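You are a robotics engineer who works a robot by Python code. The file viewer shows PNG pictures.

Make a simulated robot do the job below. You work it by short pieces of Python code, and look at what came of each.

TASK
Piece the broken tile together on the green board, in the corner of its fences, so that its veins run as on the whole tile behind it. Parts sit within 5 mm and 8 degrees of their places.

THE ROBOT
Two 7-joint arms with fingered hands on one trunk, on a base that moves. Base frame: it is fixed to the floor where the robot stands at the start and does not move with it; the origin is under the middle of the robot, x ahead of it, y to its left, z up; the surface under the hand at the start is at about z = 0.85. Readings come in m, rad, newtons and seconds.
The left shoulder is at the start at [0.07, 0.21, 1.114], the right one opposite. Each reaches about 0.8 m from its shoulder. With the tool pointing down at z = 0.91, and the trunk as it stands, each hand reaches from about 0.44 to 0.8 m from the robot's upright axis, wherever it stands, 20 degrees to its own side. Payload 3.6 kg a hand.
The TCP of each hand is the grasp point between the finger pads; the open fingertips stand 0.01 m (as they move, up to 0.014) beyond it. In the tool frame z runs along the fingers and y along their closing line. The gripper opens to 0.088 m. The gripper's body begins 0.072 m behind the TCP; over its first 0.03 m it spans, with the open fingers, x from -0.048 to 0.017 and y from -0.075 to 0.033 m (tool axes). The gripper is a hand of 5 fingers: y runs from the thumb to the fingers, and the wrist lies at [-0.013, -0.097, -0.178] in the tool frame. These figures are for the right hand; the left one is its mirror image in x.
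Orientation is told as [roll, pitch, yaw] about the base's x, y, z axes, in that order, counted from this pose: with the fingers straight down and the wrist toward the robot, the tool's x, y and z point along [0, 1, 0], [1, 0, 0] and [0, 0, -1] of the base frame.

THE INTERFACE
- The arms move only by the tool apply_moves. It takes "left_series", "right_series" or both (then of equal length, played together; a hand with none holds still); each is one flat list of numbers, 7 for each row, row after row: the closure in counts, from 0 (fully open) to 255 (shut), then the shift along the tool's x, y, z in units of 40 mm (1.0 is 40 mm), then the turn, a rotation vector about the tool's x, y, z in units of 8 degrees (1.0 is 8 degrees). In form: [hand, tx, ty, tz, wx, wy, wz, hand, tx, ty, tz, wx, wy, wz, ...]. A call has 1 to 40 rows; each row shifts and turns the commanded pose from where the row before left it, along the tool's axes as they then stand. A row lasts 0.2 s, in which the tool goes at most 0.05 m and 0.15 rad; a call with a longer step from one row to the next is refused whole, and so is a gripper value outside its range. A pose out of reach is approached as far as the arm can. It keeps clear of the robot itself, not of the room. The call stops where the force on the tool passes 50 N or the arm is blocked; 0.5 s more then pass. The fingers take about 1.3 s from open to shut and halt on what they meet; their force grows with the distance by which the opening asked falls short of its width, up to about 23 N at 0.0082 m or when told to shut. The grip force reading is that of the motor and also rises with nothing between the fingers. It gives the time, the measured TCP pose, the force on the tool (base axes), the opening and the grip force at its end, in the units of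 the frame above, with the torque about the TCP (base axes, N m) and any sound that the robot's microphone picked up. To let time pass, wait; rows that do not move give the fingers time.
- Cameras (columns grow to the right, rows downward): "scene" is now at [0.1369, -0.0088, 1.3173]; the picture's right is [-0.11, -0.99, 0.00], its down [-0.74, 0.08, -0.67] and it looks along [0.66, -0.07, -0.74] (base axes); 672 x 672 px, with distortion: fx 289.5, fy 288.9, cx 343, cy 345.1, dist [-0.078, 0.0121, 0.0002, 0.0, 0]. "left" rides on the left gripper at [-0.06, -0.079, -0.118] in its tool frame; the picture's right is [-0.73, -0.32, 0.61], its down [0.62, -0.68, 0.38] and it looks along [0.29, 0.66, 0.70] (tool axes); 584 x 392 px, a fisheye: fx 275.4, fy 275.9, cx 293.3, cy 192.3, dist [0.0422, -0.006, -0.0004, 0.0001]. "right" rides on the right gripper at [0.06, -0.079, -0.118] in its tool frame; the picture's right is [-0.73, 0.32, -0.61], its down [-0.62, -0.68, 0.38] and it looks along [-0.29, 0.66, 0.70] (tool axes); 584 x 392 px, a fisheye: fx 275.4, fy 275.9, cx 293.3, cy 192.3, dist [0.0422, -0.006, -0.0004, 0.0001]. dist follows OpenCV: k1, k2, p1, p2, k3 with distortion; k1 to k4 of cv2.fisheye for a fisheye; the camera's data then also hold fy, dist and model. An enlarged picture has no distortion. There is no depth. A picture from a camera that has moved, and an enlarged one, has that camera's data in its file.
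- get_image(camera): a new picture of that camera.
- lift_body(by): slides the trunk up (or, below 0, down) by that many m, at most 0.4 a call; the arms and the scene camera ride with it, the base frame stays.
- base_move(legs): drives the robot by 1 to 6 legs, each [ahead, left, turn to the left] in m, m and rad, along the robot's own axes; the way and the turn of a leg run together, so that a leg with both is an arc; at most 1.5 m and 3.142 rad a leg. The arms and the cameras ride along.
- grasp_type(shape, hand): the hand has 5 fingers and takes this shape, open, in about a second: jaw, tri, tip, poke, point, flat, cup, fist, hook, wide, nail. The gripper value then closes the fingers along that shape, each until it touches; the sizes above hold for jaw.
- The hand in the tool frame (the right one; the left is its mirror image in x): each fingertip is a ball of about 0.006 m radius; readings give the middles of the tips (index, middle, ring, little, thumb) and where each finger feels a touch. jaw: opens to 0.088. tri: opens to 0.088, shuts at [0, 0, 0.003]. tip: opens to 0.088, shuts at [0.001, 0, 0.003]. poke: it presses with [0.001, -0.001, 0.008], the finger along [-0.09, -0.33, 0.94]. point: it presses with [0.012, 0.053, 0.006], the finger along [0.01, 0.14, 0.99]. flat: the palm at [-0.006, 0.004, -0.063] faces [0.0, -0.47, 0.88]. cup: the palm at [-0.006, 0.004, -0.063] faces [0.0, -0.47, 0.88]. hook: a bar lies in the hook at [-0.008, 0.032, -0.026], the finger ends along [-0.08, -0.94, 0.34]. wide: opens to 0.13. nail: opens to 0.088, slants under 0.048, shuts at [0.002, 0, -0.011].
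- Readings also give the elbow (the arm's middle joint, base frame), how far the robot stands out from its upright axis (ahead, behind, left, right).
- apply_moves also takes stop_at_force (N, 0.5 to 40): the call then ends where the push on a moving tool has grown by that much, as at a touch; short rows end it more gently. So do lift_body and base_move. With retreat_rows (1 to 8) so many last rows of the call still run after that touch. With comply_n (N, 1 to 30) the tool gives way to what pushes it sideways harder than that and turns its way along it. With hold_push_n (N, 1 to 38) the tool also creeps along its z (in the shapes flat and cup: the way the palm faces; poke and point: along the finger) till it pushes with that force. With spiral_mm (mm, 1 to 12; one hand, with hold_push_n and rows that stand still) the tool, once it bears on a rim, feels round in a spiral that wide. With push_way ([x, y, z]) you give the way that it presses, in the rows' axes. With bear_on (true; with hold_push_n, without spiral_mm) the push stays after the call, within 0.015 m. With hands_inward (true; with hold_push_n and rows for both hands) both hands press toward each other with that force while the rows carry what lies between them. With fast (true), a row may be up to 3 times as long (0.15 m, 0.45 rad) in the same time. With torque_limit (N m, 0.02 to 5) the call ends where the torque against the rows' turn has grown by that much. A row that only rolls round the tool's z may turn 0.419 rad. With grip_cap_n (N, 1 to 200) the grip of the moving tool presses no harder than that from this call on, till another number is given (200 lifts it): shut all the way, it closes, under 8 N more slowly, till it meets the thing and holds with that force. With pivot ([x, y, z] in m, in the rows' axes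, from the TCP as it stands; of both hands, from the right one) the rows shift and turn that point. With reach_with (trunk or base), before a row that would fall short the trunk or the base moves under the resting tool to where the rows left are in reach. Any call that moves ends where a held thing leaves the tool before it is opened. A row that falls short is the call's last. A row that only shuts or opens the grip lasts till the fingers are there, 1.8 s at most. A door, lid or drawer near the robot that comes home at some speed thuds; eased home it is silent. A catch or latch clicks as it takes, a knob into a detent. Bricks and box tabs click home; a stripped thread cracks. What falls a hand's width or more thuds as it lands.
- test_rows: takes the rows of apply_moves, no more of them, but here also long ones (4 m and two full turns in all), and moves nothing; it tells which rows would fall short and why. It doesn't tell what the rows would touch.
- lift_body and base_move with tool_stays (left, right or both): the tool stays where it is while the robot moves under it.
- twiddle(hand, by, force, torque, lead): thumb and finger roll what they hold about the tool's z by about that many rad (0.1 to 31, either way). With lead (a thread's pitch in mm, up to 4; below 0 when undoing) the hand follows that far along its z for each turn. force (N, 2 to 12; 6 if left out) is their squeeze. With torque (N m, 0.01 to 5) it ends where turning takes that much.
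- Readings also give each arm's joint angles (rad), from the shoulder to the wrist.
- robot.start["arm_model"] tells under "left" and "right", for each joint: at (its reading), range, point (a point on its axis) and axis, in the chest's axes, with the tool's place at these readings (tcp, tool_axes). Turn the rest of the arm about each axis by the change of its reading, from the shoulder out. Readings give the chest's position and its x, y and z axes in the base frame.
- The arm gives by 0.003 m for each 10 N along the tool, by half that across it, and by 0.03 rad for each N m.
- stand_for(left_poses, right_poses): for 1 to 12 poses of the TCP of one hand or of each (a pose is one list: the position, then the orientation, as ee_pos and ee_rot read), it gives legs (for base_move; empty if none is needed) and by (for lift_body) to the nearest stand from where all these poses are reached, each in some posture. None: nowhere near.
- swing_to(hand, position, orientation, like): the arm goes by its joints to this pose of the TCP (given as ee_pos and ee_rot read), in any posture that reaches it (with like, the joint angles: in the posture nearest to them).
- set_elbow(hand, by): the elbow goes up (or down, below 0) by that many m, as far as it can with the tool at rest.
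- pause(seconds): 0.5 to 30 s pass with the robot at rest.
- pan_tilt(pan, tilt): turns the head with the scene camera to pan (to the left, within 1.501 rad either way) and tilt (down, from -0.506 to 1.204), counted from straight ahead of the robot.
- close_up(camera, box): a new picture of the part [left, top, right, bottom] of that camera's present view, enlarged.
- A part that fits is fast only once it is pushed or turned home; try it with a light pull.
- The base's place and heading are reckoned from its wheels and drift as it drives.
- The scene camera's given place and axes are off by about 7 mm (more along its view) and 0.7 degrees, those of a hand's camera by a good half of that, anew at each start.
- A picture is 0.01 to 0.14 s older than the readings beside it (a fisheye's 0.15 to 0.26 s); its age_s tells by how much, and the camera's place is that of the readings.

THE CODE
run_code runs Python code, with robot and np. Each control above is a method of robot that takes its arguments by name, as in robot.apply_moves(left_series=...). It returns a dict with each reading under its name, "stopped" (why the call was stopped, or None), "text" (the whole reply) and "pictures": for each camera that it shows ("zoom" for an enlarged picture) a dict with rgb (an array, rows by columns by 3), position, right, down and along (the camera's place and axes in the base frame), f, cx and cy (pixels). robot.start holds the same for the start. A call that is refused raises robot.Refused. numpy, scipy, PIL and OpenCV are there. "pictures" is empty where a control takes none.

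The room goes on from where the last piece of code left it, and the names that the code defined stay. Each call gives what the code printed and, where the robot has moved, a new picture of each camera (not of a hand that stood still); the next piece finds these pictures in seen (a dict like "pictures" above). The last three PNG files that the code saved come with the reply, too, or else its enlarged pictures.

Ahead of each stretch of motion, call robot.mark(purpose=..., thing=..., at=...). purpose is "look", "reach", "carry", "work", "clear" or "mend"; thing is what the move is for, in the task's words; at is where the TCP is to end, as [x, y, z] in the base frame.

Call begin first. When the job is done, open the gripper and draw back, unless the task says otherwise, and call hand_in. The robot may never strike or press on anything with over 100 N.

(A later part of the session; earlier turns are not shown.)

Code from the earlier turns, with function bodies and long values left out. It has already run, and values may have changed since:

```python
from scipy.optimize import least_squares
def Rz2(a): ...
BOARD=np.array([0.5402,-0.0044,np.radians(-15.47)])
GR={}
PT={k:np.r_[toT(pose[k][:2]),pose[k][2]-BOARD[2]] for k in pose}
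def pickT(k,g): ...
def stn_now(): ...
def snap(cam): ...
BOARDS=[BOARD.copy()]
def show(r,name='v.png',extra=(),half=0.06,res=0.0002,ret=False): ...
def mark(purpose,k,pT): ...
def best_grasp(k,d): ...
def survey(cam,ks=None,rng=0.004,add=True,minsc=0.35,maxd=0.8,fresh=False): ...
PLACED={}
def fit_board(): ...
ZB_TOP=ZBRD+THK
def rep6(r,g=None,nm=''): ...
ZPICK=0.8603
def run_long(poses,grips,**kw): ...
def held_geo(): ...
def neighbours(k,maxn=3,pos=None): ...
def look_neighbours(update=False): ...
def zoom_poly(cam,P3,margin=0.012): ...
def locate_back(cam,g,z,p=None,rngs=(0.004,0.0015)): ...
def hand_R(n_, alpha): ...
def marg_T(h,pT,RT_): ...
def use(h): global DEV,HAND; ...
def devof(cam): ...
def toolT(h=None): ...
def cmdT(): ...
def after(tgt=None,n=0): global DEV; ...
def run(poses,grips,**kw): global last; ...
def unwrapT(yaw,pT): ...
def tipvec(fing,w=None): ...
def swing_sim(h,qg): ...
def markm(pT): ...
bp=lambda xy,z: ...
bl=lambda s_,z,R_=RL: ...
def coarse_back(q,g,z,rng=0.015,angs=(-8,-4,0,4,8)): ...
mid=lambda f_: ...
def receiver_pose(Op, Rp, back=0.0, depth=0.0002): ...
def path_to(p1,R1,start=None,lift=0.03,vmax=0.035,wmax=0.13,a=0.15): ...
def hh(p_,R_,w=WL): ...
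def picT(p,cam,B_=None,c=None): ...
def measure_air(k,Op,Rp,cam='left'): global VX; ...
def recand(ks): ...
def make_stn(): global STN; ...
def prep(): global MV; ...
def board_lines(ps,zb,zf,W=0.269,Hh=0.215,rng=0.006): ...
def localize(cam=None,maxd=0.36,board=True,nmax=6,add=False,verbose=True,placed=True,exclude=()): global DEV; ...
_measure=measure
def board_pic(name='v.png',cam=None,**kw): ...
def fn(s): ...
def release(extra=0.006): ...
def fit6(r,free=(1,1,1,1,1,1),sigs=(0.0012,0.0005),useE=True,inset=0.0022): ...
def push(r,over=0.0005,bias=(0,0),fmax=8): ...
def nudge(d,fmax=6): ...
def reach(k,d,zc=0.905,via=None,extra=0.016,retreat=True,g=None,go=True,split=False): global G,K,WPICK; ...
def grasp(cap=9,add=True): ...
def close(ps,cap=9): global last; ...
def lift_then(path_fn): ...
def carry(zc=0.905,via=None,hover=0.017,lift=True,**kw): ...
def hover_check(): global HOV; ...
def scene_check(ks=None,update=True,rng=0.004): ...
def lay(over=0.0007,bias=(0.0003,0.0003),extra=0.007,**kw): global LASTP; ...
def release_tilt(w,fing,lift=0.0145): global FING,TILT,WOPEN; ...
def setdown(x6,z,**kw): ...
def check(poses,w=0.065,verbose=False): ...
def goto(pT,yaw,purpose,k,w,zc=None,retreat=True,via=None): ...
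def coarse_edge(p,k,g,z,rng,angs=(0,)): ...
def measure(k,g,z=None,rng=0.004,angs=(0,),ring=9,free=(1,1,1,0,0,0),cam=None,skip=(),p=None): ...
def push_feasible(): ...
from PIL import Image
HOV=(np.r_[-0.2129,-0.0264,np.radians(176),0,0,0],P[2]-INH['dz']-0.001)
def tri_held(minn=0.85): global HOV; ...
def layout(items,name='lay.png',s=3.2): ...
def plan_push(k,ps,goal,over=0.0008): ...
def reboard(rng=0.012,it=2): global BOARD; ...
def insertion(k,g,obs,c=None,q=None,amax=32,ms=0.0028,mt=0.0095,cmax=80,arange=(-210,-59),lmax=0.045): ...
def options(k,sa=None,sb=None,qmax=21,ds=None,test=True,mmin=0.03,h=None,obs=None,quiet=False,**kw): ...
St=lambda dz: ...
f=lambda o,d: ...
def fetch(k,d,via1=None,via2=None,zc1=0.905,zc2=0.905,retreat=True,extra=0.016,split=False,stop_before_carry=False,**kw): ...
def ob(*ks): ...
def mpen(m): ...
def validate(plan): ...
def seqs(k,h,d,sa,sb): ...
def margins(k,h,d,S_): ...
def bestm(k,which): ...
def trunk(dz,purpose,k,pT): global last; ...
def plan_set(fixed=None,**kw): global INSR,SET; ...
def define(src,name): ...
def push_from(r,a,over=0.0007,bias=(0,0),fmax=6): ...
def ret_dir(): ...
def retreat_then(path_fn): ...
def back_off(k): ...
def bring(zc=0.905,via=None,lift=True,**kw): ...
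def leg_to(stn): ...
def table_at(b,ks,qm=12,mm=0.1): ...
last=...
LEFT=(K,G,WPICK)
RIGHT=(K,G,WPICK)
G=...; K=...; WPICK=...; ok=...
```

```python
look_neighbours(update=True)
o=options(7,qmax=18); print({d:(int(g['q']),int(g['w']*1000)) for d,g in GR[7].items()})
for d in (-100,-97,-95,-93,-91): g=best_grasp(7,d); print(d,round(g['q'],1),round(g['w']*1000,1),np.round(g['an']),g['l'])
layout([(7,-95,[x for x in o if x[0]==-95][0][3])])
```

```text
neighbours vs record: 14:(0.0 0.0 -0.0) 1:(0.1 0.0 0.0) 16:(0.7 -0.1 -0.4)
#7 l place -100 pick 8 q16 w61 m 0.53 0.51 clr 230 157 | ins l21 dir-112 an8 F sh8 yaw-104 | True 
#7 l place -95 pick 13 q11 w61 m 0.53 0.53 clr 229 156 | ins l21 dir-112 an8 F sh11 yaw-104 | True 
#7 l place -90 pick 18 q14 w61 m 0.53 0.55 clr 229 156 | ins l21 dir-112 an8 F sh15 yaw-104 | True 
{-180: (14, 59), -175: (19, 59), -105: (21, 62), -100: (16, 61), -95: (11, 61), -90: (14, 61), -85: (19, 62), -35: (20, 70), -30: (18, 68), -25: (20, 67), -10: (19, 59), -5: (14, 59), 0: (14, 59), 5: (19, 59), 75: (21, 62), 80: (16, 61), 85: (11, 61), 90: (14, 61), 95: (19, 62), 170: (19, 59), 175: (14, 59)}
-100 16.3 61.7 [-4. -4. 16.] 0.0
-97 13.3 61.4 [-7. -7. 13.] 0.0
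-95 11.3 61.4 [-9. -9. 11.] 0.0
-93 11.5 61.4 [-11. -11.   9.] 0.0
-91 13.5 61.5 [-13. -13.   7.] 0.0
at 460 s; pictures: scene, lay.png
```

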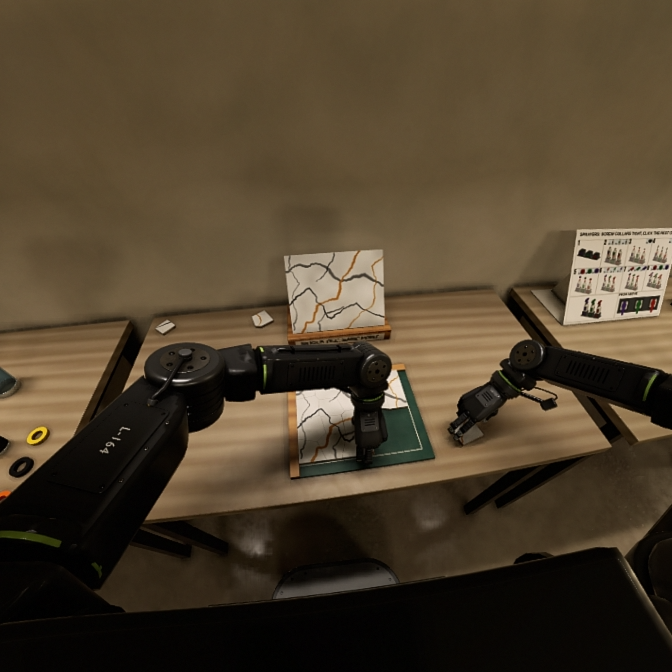

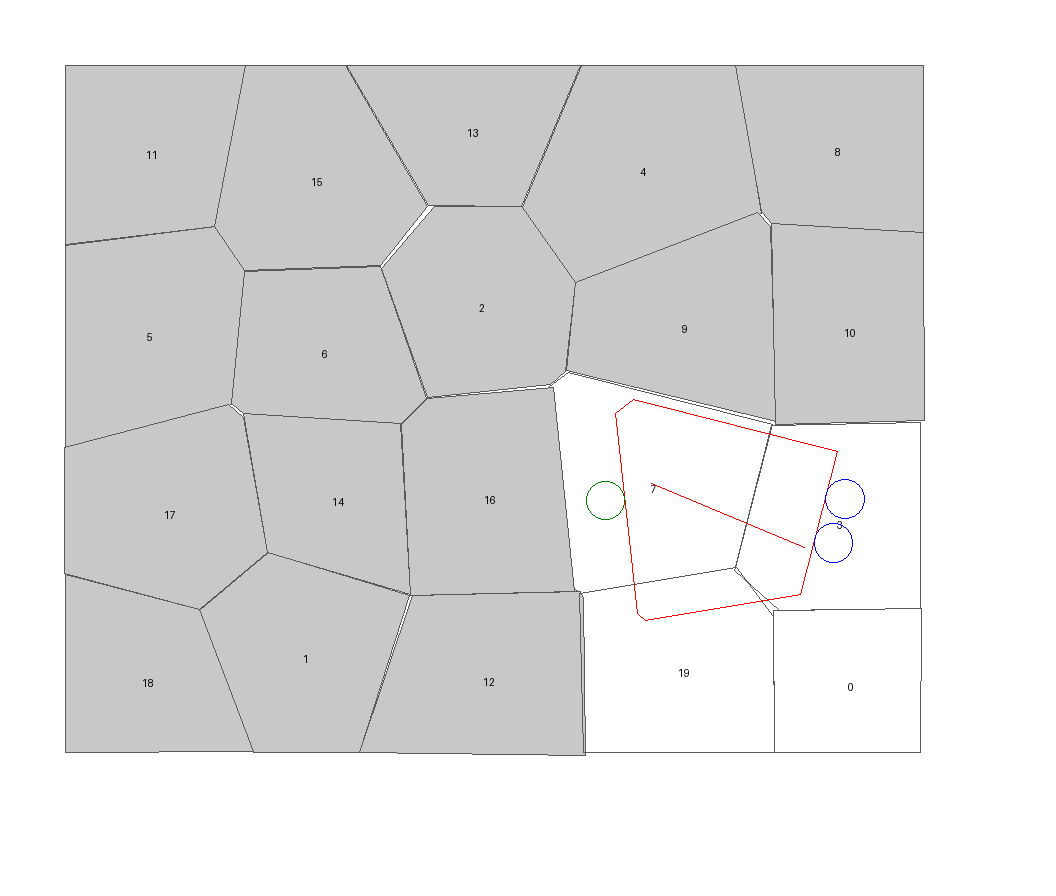

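```python
LASTP=12
print(fetch(7,-94,ms=0.0035)); print(last['left_joint angles'])
```

```text
grasp w 61.4 l 0 an [-10. -10.  10.] pick yaw 14
t 467.2 n33 | err mm [-1.5 -0.1 -0.2] mrad [-3 -9 -4] | F [0.3, -0.2, 0.9] gap 0.0767 grip 0.0 touch []
loc 7 0 dev [-1.9 -0.4 -0.3] rms 0.29 z 0.8792
target #7 [ 43.4 320.2] 15.4 ncc 0.99 dz 0.0 edges [1, 3, 4, 5] diff mm/deg -0.3 -0.3 -0.1
correction mm [ 1.2 -1.5] deg 0.1
t 469.0 n7 | err mm [-0.2 -0.3  1.6] mrad [ 3 -1  3] | F [-0.5, 0.2, 2.9] gap 0.0769 grip 0.2 touch [1]
t 470.2 n0 |  | F [-0.4, -0.4, 4.3] gap 0.0567 grip 9.6 touch [0, 1, 4]
w 0.0614 [[-0.007, 0.0288, 0.0036], [0.009, 0.0351, 0.0081], [-0.0012, -0.037, 0.0049]]
loc 0 dev [0.8 0.6 0.5] rms 0.14 z 0.8593
gripped #7 [ 42.2 320.5] 15.2 ncc 1.00 dz -1.2 edges [1, 3, 4] diff mm/deg -1.2 0.3 -0.2
tilt [0.3 0.4] inh [-2.6  1.2] dz 1.8
scene: 12:(-0.0 -1.0 -0.5) 10:(0.6 -1.1 0.3) 16:(0.1 -0.8 -0.5) 9:(0.5 -1.4 0.7) 2:(0.0 -1.2 0.1) | not seen: []
set-down 23 mm towards -112 deg, 8 off normal, fingers pushes
t 475.8 n22 | err mm [ 2.2 -0.2 -1.8] mrad [-2  5  1] | F [-1.0, 0.1, -0.8] gap 0.0563 grip 9.0 touch [0, 1, 4]
loc p12 p16 p4 wr wb dev [-1.4 -0.8 -1.3] rms 0.38 z 0.8860
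held #7 [-137.7 -204.4] -92.6 ncc 0.97 dz 1.5 edges [1, 3, 4] diff mm/deg -0.4 0.7 0.2
tilt [-0.4  1.8]
triangulated [-138.2 -203.5] dz -1.0 res 0.3 vs hover [-0.5  0.9] th [-0.1 -0.3]
set-down 21 mm towards -115 deg, 11 off normal, fingers pushes
push yaw -104 (from -94)
check n=5 clear 216 mm reach ok
True
[1.344, 0.052, -1.936, 1.325, 1.726, -0.543, -0.459]
at 476 s; pictures: scene, left, v.png
```

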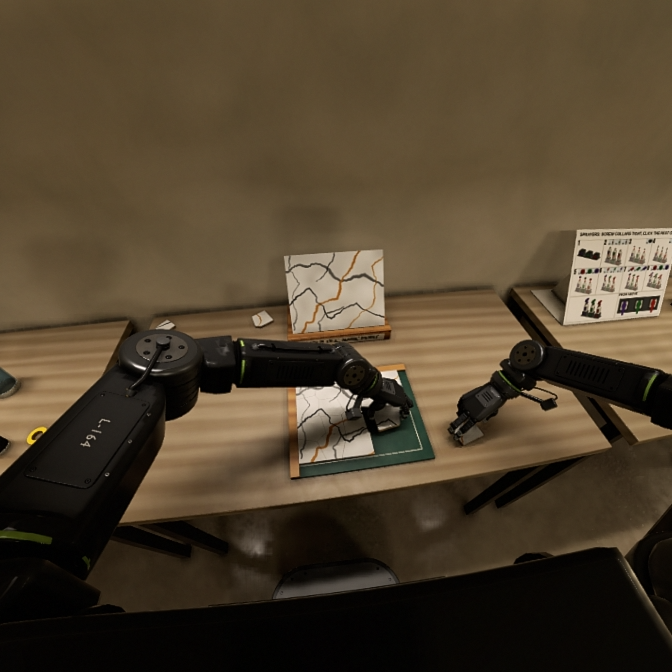

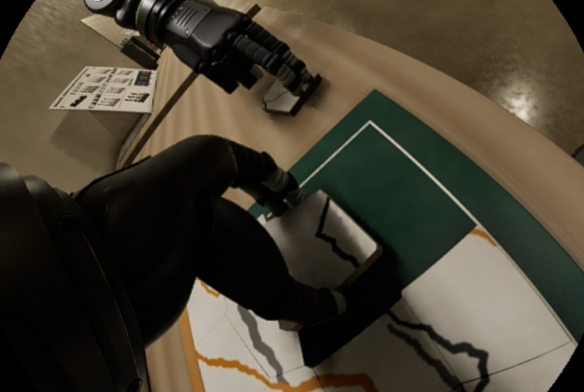

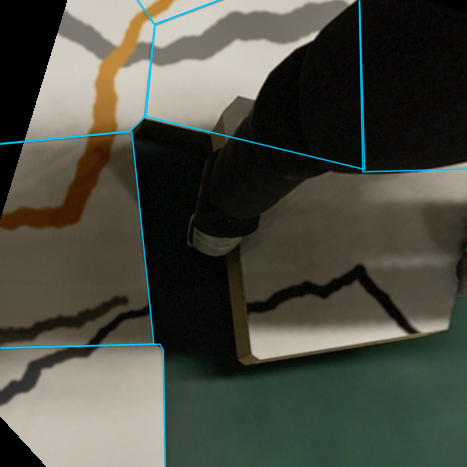

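```python
print(lay(over=0.0010,bias=(0.0014,0.0),ms=0.0035))
```

```text
set-down 21 mm towards -115 deg, 11 off normal, fingers pushes
correction [-1.7  1. ] z 0.8678
t 477.9 n9 | err mm [-1.2  0.5  2. ] mrad [-7 -4  1] | F [-0.4, 1.1, 2.0] gap 0.0562 grip 9.1 touch [0, 1, 4]
loc p12 p9 p4 wr wb dev [ 0.2  0.4 -0.1] rms 0.34 z 0.8678
t 480.5 n5 | err mm [-0.5 -1.9 -0.3] mrad [7 2 0] | F [0.2, 0.4, -0.2] gap 0.0692 grip 0.1 touch []
loc p12 p16 p9 p4 wr wb dev [ 0.5  2.1 -0.3] rms 0.19 z 0.8760
released #7 [-140.2 -201.9] 267.6 ncc 0.99 dz 0.0 edges [1, 3, 4] diff mm/deg -0.3 0.6 0.4
dz 0.3  ball z 6.6  other tip clear 17.7
push 21.3 mm, 16 deg off normal, corner 9.8 mm, gap 4.1, side shift -17.5, yaw change -10.5
t 483.3 n12 | err mm [-0.9 -1.3  0.2] mrad [-1  4 -1] | F [-1.2, -0.7, -0.7] gap 0.0699 grip 0.1 touch [0]
loc p12 p1 p16 p14 wr wb dev [-0.3 -0.1  0.1] rms 0.25 z 0.8777
pushed #7 [-131.7 -184.8] 266.9 ncc 0.91 dz 0.0 edges [1, 3, 4] diff mm/deg -0.6 -1.3 -0.2
tip gap [0.5 0.4] ball z [9.5 8.4]
neighbours vs record: 12:(0.1 0.2 0.0) 16:(-0.0 0.2 -0.2) 2:(-0.0 0.1 -0.1)
True
at 483 s; pictures: scene, left, v.png
```

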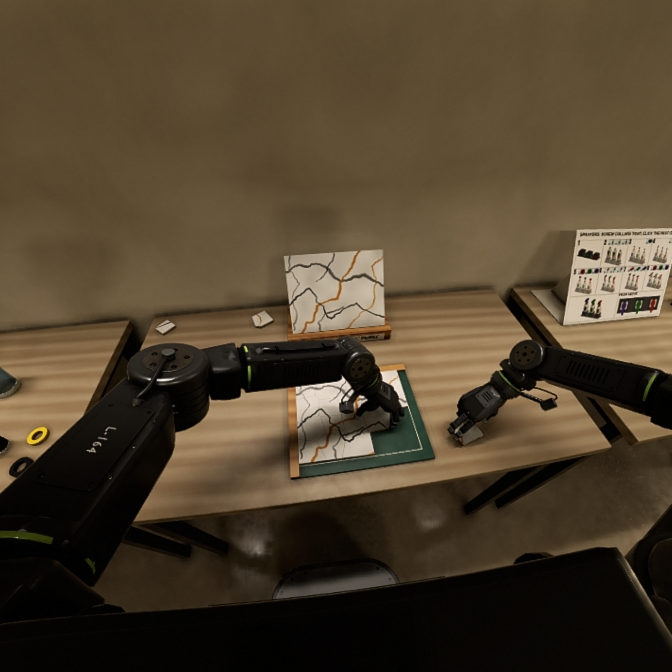

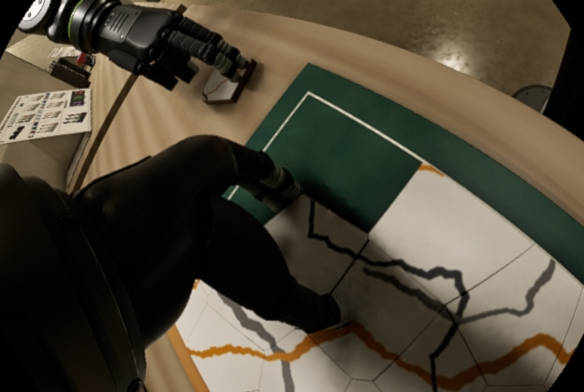

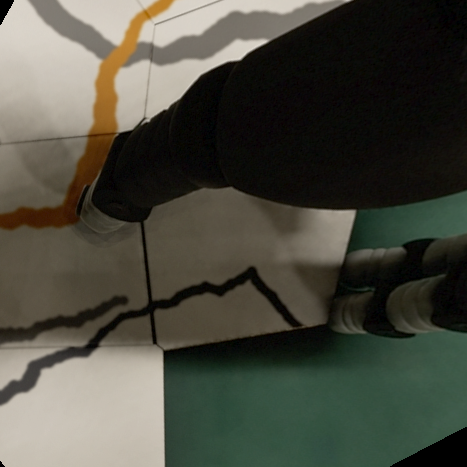

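```python
ok=goto([-0.09,0.32,1.03],np.radians(-28),'clear',7,0.068,zc=1.0,via=(-0.13,0.05)); print(ok,last['left_joint angles'])
if ok:
    scene_check(); use('right'); K,G,WPICK=RIGHT; snap('right'); DEV=np.zeros(6); LASTP=7
    mark('reach',19,np.r_[pickT(19,G)[0],ZPICK]); ok=grasp(); print(ok)
    if ok: print(bring(0.902,ms=0.004)); print(last['right_joint angles'])
```

```text
t 489.3 n23 | err mm [-0.1  0.9 -0.5] mrad [-4 -1 -6] | F [0.4, -0.3, 0.5] gap 0.0693 grip 0.0 touch []
True [1.438, 1.524, -1.627, 1.906, 1.564, -0.747, -0.098]
scene: 11:(0.5 -0.2 0.1) 5:(0.1 -0.5 0.0) 15:(0.4 -0.2 0.1) 6:(0.0 -0.6 0.0) 17:(0.1 -0.1 -0.2) 18:(0.1 -0.3 -0.0) 14:(0.3 -0.3 0.1) 13:(0.4 -0.4 -0.0) 2:(0.1 -1.1 0.1) 4:(0.3 -1.0 0.0) 9:(0.4 -1.3 0.7) 8:(0.4 -1.0 0.1) 10:(0.5 -1.1 0.3) 1:(-0.2 -0.5 -0.2) 16:(-0.0 -0.7 -0.5) 12:(-0.1 -1.0 -0.5) 7:(-0.5 -1.0 -0.2) | not seen: []
loc 19 wb dev [1.2 0.9 0.8] rms 0.33 z 0.8773
target #19 [-190.3 -389.5] 15.4 ncc 1.00 dz 0.0 edges [0, 1, 3, 4] diff mm/deg -0.0 0.2 -0.1
correction mm [0.1 1.2] deg -0.2
t 491.1 n7 | err mm [-1.1 -1.7  0.4] mrad [1 0 4] | F [-0.9, 0.6, -0.7] gap 0.0753 grip 0.2 touch []
t 493.2 n0 |  | F [0.0, 0.2, 1.2] gap 0.0551 grip 9.3 touch [0, 1, 4]
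w 0.0602 [[0.0069, 0.0286, 0.0031], [-0.0073, 0.0298, 0.0022], [0.001, -0.0325, 0.0038]]
loc wb dev [0.7 0.8 0.1] rms 0.12 z 0.8594
gripped #19 [-189.9 -392.1] 15.0 ncc 0.99 dz 1.1 edges [0, 1] diff mm/deg 0.4 -2.6 -0.4
tilt [ 0.5 -0.3] inh [-1.  0.] dz -0.4
True
set-down 22 mm towards -95 deg, 5 off normal, thumb pushes
t 495.9 n11 | err mm [-1.   0.7 -0.2] mrad [ 1  4 -3] | F [-0.4, -0.1, -0.5] gap 0.0550 grip 9.2 touch [0, 1, 4]
loc p10 p9 wr wb dev [ 2.5  0.2 -0.3] rms 0.25 z 0.8864
held #19 [-189.9 -213.5] -1.4 ncc 0.96 dz 0.9 edges [0, 1, 4] diff mm/deg -0.5 -0.8 -1.5
tilt [ 0.1 -2.1]
no view from scene 0.54
set-down 23 mm towards -95 deg, 5 off normal, thumb pushes
push yaw 92 (from 92)
check n=5 clear 258 mm reach ok
True
[1.267, 1.009, -1.873, 1.902, 1.815, -0.649, -1.016]
at 496 s; pictures: scene, right, left, v.png
```

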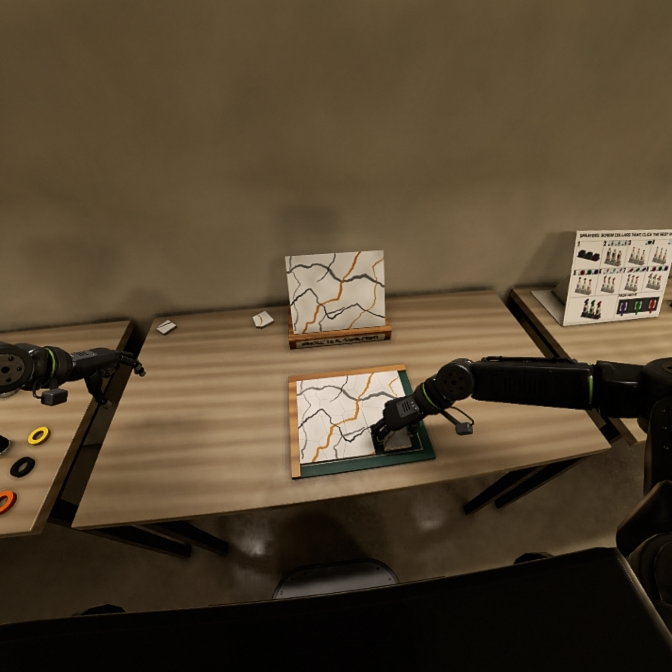

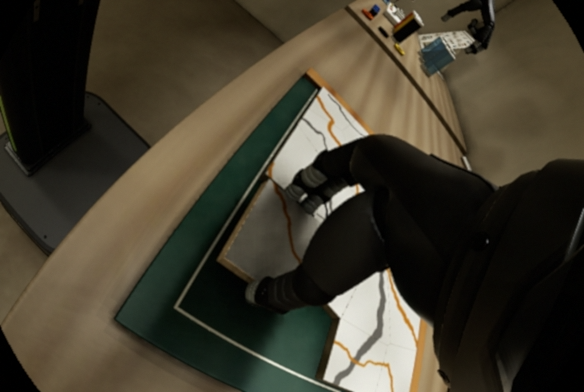

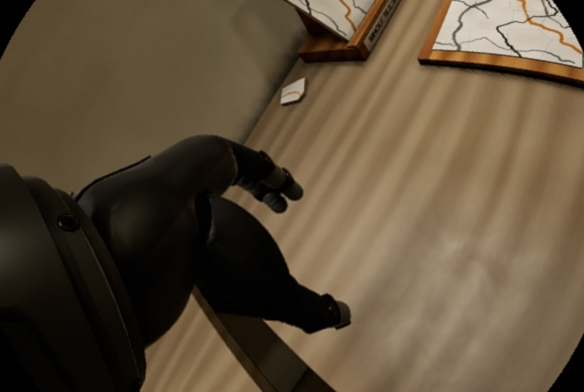

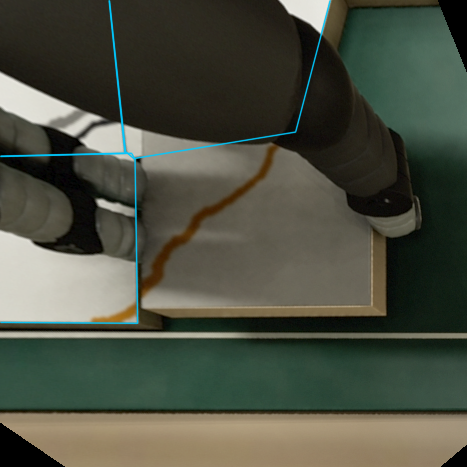

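```python
print(lay(over=0.0010,bias=(0.0008,0.0),ms=0.004))
```

```text
set-down 23 mm towards -95 deg, 5 off normal, thumb pushes
correction [-0.6 -1.4] z 0.8678
t 498.4 n9 STOP stopped in row 9 (right hand): the force on the tool changed by as muc| err mm [-1.9 -0.6  1.1] mrad [ 0 -3 -1] | F [-0.1, 0.1, -0.8] gap 0.0550 grip 9.0 touch [0, 1, 4]
loc p10 wr dev [ 1.7 -0.6  1.7] rms 0.55 z 0.8673
t 500.8 n5 | err mm [ 0.8 -2.5  0.5] mrad [ 3 -3  0] | F [0.6, 0.6, -0.6] gap 0.0681 grip 0.2 touch []
loc p10 wr dev [ 0.1 -0.8  2.5] rms 0.35 z 0.8760
released #19 [-189.5 -212.4] 1.6 ncc 1.00 dz 0.0 edges [0, 1, 4] diff mm/deg 0.9 2.5 1.3
dz 0.8  ball z 7.7  other tip clear 15.3
push 20.5 mm, 7 deg off normal, corner 19.4 mm, gap 4.6, side shift -5.2, yaw change 0.0
t 503.1 n9 | err mm [-2.1 -1.2 -0.1] mrad [ 0 -2  1] | F [-0.9, -1.4, 0.8] gap 0.0674 grip 0.2 touch [4]
loc wr wb dev [1.1 0.2 0.3] rms 0.05 z 0.8768
pushed #19 [-188.4 -191.9] 0.2 ncc 0.99 dz 0.0 edges [0, 1] diff mm/deg 0.0 0.1 -0.0
tip gap [1.2] ball z [8.4]
neighbours vs record: 12:(0.8 1.2 0.8)
True
at 503 s; pictures: scene, right, v.png
```

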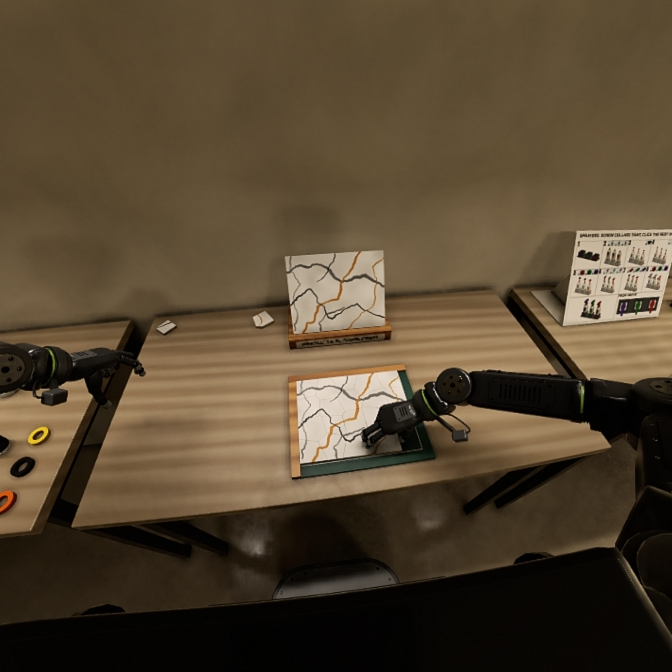

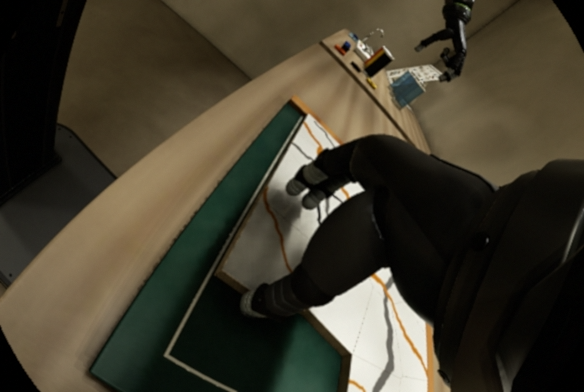

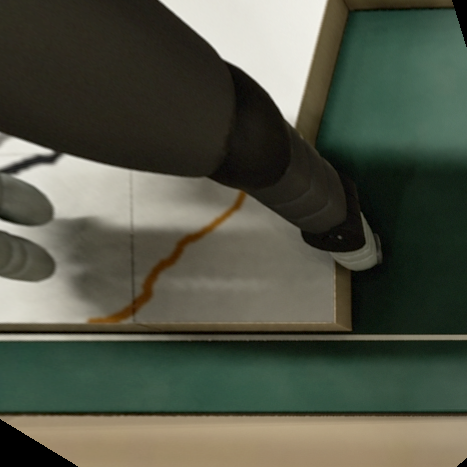

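```python
ok=goto([-0.21,-0.46,1.06],np.radians(50),'clear',19,WOPEN,zc=1.03); print(ok)
scene_check(); use('left'); snap('left'); DEV=np.zeros(6)
for dz in (0.0,0.03,0.06):
    SC=np.array([-.512,.145,np.radians(-37),dz]); print('dz',dz); options(3,sa=SC,qmax=10); options(0,sa=SC,qmax=7,obs=ob(3))
board_pic(cam='scene',c=(-0.11,-0.135),half=0.15)
```

```text
t 507.3 n18 | err mm [-0.9 -3.3  0.5] mrad [-6  7  1] | F [-0.3, -0.1, -0.1] gap 0.0674 grip 0.0 touch []
True
scene: 11:(0.5 -0.1 0.1) 5:(0.0 -0.5 0.0) 15:(0.4 -0.1 0.1) 6:(0.0 -0.6 0.0) 17:(0.1 -0.1 -0.2) 18:(0.0 -0.2 0.0) 14:(0.3 -0.2 0.0) 13:(0.3 -0.4 -0.0) 2:(-0.1 -1.1 0.1) 4:(0.5 -0.8 0.0) 9:(0.4 -1.3 0.7) 8:(0.4 -0.9 0.1) 10:(0.5 -1.0 0.3) 1:(-0.2 -0.4 -0.2) 16:(-0.1 -0.7 -0.5) 12:(-0.2 -0.8 -0.2) 7:(-0.6 -0.9 -0.3) 19:(-0.4 -0.8 -0.1) | not seen: []
dz 0.0
#3 l place -100 pick -68 q9 w53 m 0.22 0.66 clr 20 231 | ins l19 dir-100 an9 F sh3 yaw-90 | True 
#3 l place -95 pick -63 q9 w53 m 0.28 0.66 clr 21 232 | ins l19 dir-97 an7 F sh3 yaw-90 | True 
#0 l place -95 pick -46 q5 w46 m 0.13 0.61 clr 17 235 | ins l19 dir-97 an7 F sh2 yaw-90 | True 
#0 l place -90 pick -41 q0 w45 m 0.20 0.59 clr 18 237 | ins l19 dir-97 an7 F sh4 yaw-90 | True 
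#0 l place -85 pick -36 q5 w46 m 0.28 0.58 clr 16 240 | ins l19 dir-97 an7 F sh6 yaw-90 | True 
#0 l place -5 pick 43 q6 w44 m 0.22 0.06 clr 18 244 | ins l18 dir-167 an12 T sh8 yaw-5 | False ([5, 6, 7], 'row 9: joint 2, 6 at its end (1 is at the shoulder); short by 0.004 m and 0.1
#0 l place 0 pick 48 q1 w44 m 0.19 0.03 clr 20 242 | ins l19 dir-167 an12 T sh5 yaw0 | False ([3, 4, 5, 6, 7, 8], "row 7: the arm would meet the robot's body; short by 0.006 m and 0.0
dz 0.03
#3 l place -100 pick -68 q9 w53 m 0.16 0.65 clr 20 231 | ins l19 dir-100 an9 F sh3 yaw-90 | True 
#3 l place -95 pick -63 q9 w53 m 0.25 0.66 clr 21 232 | ins l19 dir-97 an7 F sh3 yaw-90 | True 
#0 l place -95 pick -46 q5 w46 m 0.07 0.60 clr 17 235 | ins l19 dir-97 an7 F sh2 yaw-90 | True 
#0 l place -90 pick -41 q0 w45 m 0.15 0.59 clr 18 237 | ins l19 dir-97 an7 F sh4 yaw-90 | True 
#0 l place -85 pick -36 q5 w46 m 0.22 0.57 clr 16 240 | ins l19 dir-97 an7 F sh6 yaw-90 | True 
#0 l place -5 pick 43 q6 w44 m 0.28 0.06 clr 18 244 | ins l18 dir-167 an12 T sh8 yaw-5 | False ([5, 6, 7], 'row 9: joint 2, 6 at its end (1 is at the shoulder); short by 0.004 m and 0.1
dz 0.06
#3 l place -100 pick -68 q9 w53 m 0.08 0.64 clr 20 231 | ins l19 dir-100 an9 F sh3 yaw-90 | True 
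#3 l place -95 pick -63 q9 w53 m 0.19 0.65 clr 21 232 | ins l19 dir-97 an7 F sh3 yaw-90 | True 
#0 l place -90 pick -41 q0 w45 m 0.06 0.59 clr 18 237 | ins l19 dir-97 an7 F sh4 yaw-90 | True 
#0 l place -85 pick -36 q5 w46 m 0.16 0.57 clr 16 240 | ins l19 dir-97 an7 F sh6 yaw-90 | True 
#0 l place -5 pick 43 q6 w44 m 0.33 0.05 clr 18 244 | ins l18 dir-167 an12 T sh8 yaw-5 | False ([5, 6, 7], 'row 9: joint 2, 6 at its end (1 is at the shoulder); short by 0.004 m and 0.1
at 507 s; pictures: scene, right, v.png
```

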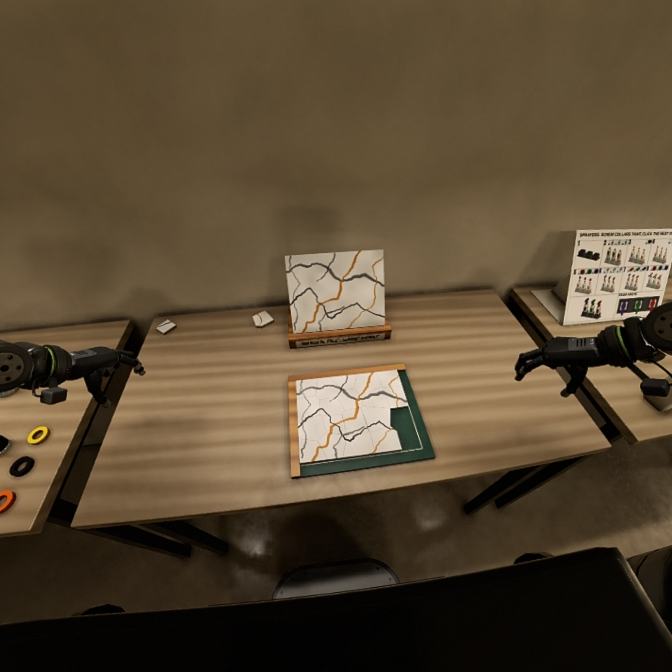

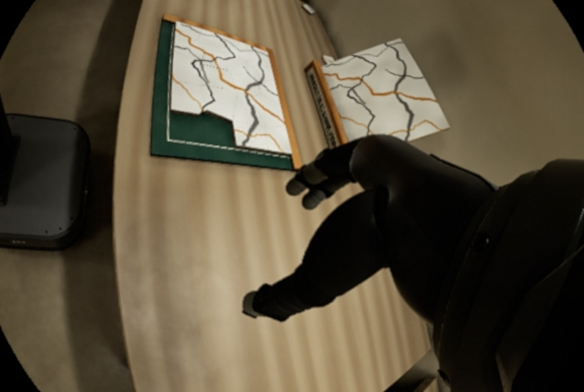

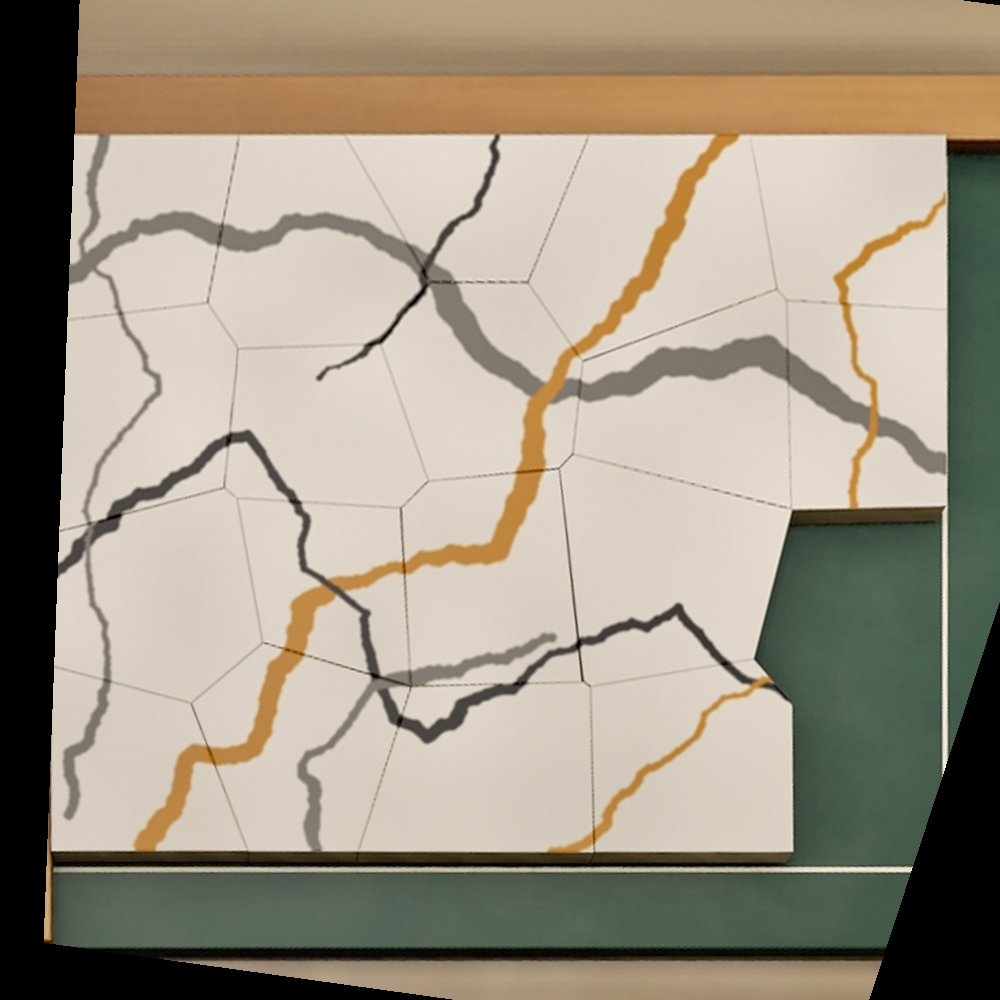

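```python
SC=np.array([-.512,.145,np.radians(-37),0.02]); g=best_grasp(3,-95); p3,y3=pickT(3,g)
mark('reach',3,np.r_[p3,ZPICK]); leg=leg_to(SC); print(leg)
last=robot.base_move(legs=[leg]); after(); print(last['stopped'],stn_now())
BOARDS.append(BOARD.copy())
def reboard2():
    global BOARD
    for rng in (0.012,0.004):
        snap('scene'); A=[];B=[]
        for k in (11,15,13,4,8,10,18,1,12,19,16,2):
            try: r=_measure(k,PLACED[k],ZB_TOP,rng,(0,),0,(1,1,1,0,0,0),'scene')
            except Exception as e: r=None
            if r and r['ncc']>0.95: A.append(PLACED[k][:2]); B.append(r['pose'][:2])
        o=survey('scene',maxd=2,rng=rng,minsc=0.6,add=False); A+=[PT[k][:2] for k in o]; B+=[o[k]['pose'][:2] for k in o]
        A,B=np.array(A),np.array(B)
        s=least_squares(lambda x:((A@Rz2(x[2]).T+x[:2]-B)/0.0005).ravel(),np.zeros(3),loss='cauchy'); x=s.x
        print('n',len(A),'shift mm',np.round(x[:2]*1000,1),'deg %.2f'%np.degrees(x[2]),'rms mm %.2f'%(np.sqrt(np.mean(s.fun**2))*0.5))
        BOARD=np.r_[BOARD[:2]+Rz2(BOARD[2])@x[:2],BOARD[2]+x[2]]
reboard2(); snap('left'); print(stn_now(),toolT()[0],last['stands out']); board_pic(cam='scene',c=(-0.11,-0.135),half=0.15)
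```

```text
[-0.0013551213108359875, 0.19999556614360864, -0.606853068249458]
t 509.6 n0 |  | F [-0.4, -0.4, -0.6] gap 0.0693 grip 0.2 touch []
None [-0.51277045  0.14569308 -0.63891875  0.1507    ]
scene 0:(2.2 -6.6 -0.4) 3:(-0.0 -6.7 -0.4)
n 14 shift mm [-0.4 -4.8] deg -0.39 rms mm 0.11
scene 0:(0.0 0.1 0.0) 3:(-0.1 -0.1 -0.0)
n 14 shift mm [0.1 0. ] deg 0.00 rms mm 0.08
[-0.51341732  0.14697532 -0.63216192  0.1507    ] [0.09180588 0.17308326 1.03046675] [0.535, 0.267, 0.575, 0.582]
at 510 s; pictures: scene, right, left, v.png
```

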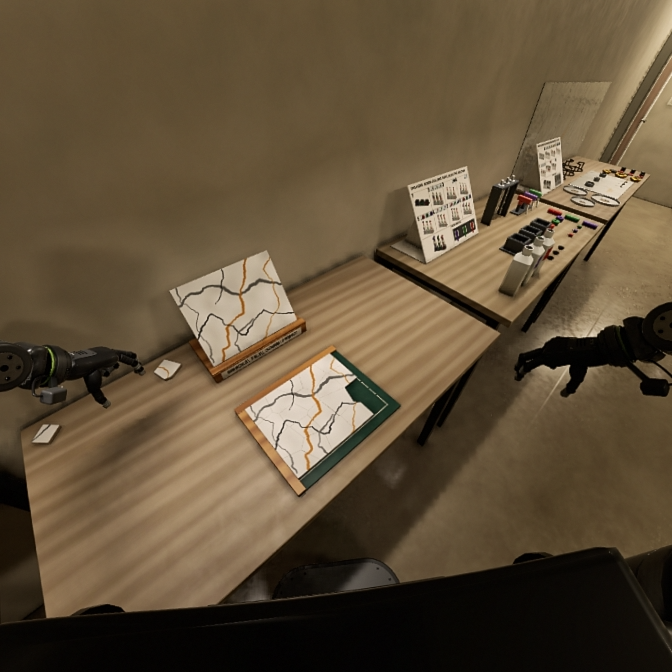

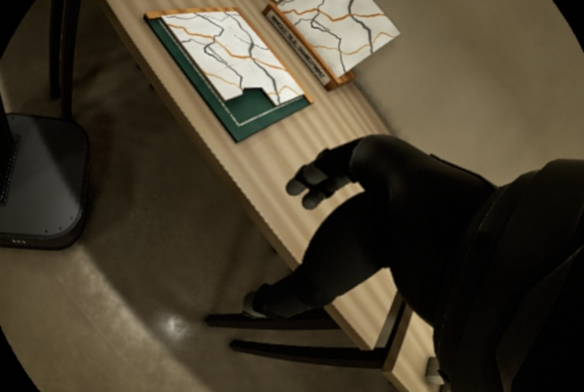

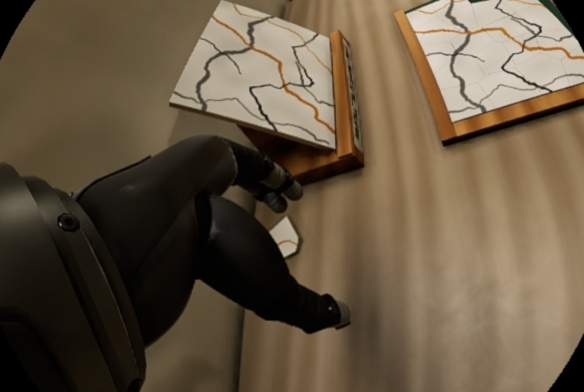

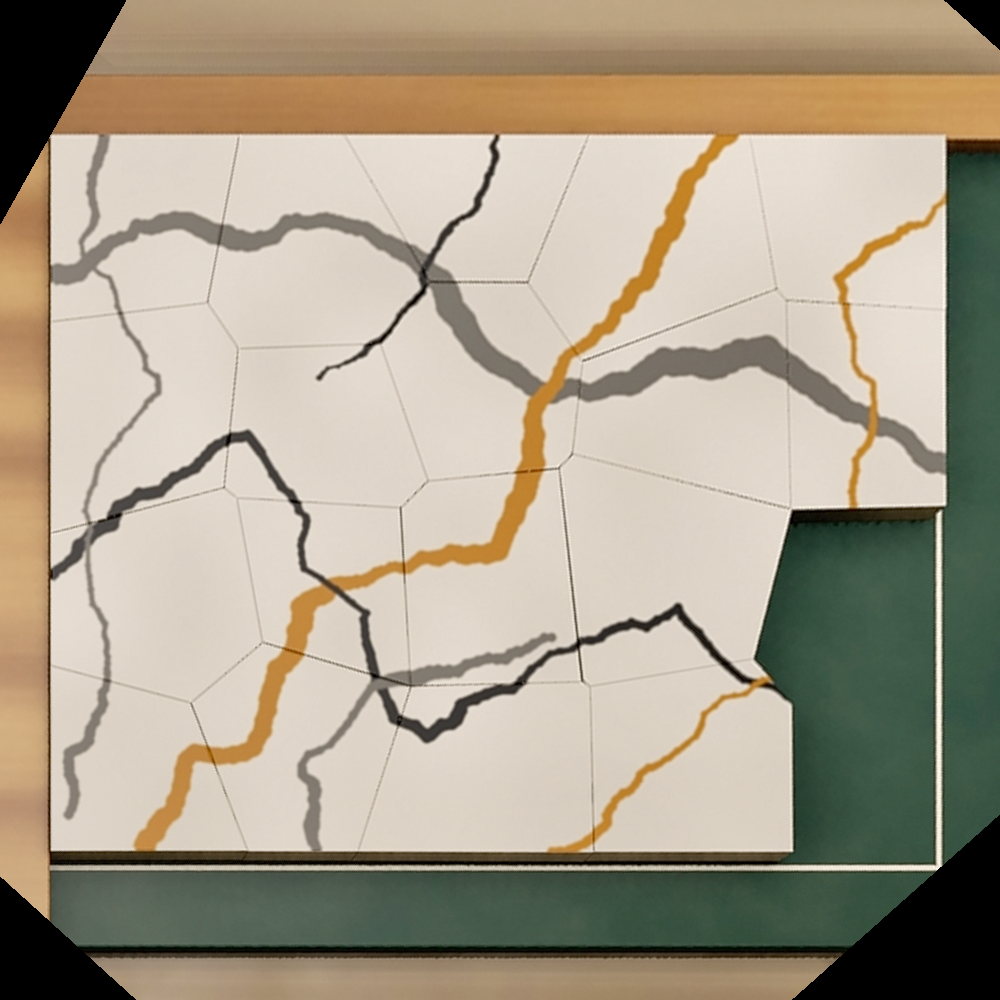

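```python
mark('reach',3,np.r_[p3,ZPICK]); last=robot.lift_body(by=float(0.02-stn_now()[3]),); after(); localize(); print(stn_now(),toolT()[0])
LASTP=19
ok=last['stopped'] is None and reach(3,-96,zc=0.90,retreat=False,short=np.array([-0.002,0])); print(ok)
if ok: ok=grasp(); print(ok,last['left_joint angles'])
if ok: print(bring(0.905,(0.015,0.035),ms=0.0035))
```

```text
t 511.6 n0 |  | F [0.2, 0.2, -0.1] gap 0.0693 grip 0.1 touch []
no landmarks
[-0.51354077  0.14704431 -0.63216192  0.0214    ] [0.09152387 0.1737277  0.89873849]
grasp w 53.7 l 0 an [ 6.  6. -8.] pick yaw -64
check n=8 clear 23 mm reach ok
t 513.7 n8 | err mm [ 0.   0.3 -1.7] mrad [1 0 1] | F [1.0, -0.4, 0.7] gap 0.0702 grip 0.1 touch []
True
no landmarks
target #3 [259.7  99.1] 16.0 ncc 1.00 dz 0.0 edges [0, 1, 2, 3] diff mm/deg -1.7 0.0 0.5
correction mm [ 0.2 -0.2] deg 0.5
t 515.5 n7 | err mm [ 2.2 -0.7  1.3] mrad [ 0  3 -1] | F [-0.3, -0.3, 0.1] gap 0.0702 grip 0.1 touch []
t 517.9 n0 |  | F [0.7, 0.2, 3.5] gap 0.0497 grip 9.2 touch [0, 1, 4]
w 0.0537 [[-0.0082, 0.0282, 0.0039], [0.0068, 0.0262, 0.0033], [-0.0021, -0.0271, 0.0038]]
no landmarks
gripped #3 [261.1  97.1] 15.9 ncc 1.00 dz -1.5 edges [0, 1, 2, 3] diff mm/deg 1.4 -2.0 -0.1
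tilt [ 0.5 -0.3] inh [ 1.9 -1.4] dz 2.9
True [1.326, 0.862, -1.45, 0.789, 1.934, -0.881, -0.735]
set-down 22 mm towards -98 deg, 7 off normal, fingers pushes
check n=23 clear 21 mm reach ok
t 523.6 n23 | err mm [-0.  -1.7  0.8] mrad [-1 -6  2] | F [0.6, 0.3, 0.8] gap 0.0473 grip 9.3 touch [0, 1, 4]
loc p19 p10 p8 wr wb dev [-0.3  0.8  0.2] rms 0.26 z 0.8872
held #3 [-144.7 -263.8] -16.5 ncc 0.95 dz 0.3 edges [0, 2] diff mm/deg -0.6 1.0 -0.1
tilt [ 2.7 14.5]
no view from scene 0.6
set-down 21 mm towards -98 deg, 7 off normal, fingers pushes
push yaw -90 (from -96)
check n=5 clear 218 mm reach ok
False
at 524 s; pictures: scene, right, left, v.png
```

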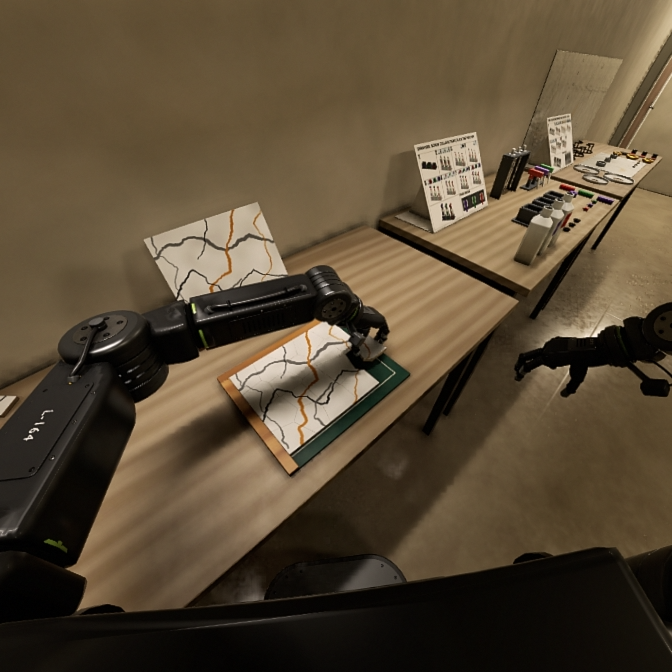

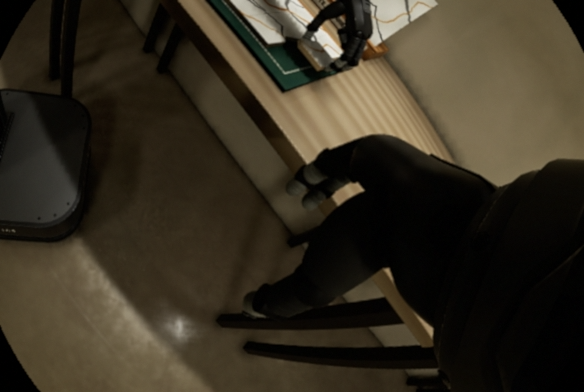

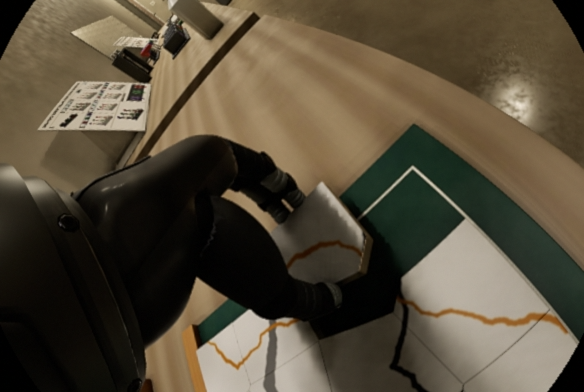

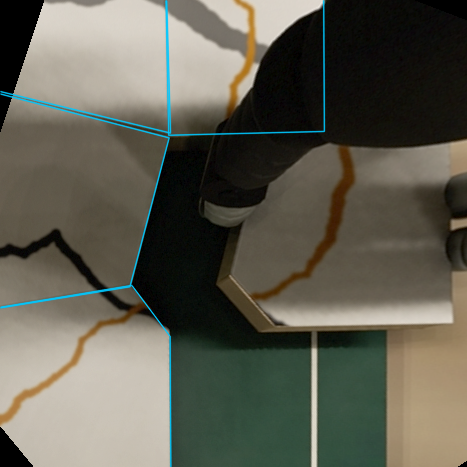

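```python
P,Rm=toolT(); g=HOV[0][:3].copy(); print(P,last['left_touch'],last['left_fingertips'])
for fr_ in ((1,1,1,0,0,0),(1,1,1,1,0,0)):
    r=measure(K,g,P[2]-0.0015,0.004,free=fr_); rep6(r,g,'held'); print(np.round(r['x6'][3]*1000,1))
show(r,res=0.0002)
a=robot.close_up(camera='scene',box=[335,310,405,380])['pictures']['zoom']['rgb']; Image.fromarray(a).save('a.png')
b=robot.close_up(camera='right',box=[285,15,375,85])['pictures']['zoom']['rgb']; Image.fromarray(b).save('b.png')
```

```text
[-0.14244569 -0.26307677  0.88716402] [[-0.0065, 0.028, 0.0035], [0.0066, 0.0263, 0.0028], None, None, [-0.0005, -0.0263, 0.002]] [[-0.0067, 0.0316, 0.0036], [0.0073, 0.0296, 0.0023], [0.0214, -0.003, -0.055], [0.0308, -0.0042, -0.0592], [0.0001, -0.0315, 0.0026]]
held #3 [-144.7 -263.8] -16.1 ncc 0.91 dz 0.0 edges [0, 1, 2, 3] diff mm/deg 0.0 0.0 0.5
0.0
held #3 [-139.5 -272.5] -14.3 ncc 0.93 dz -13.6 edges [] diff mm/deg 5.2 -8.7 2.2
-13.6
at 524 s; pictures: v.png, a.png, b.png
```

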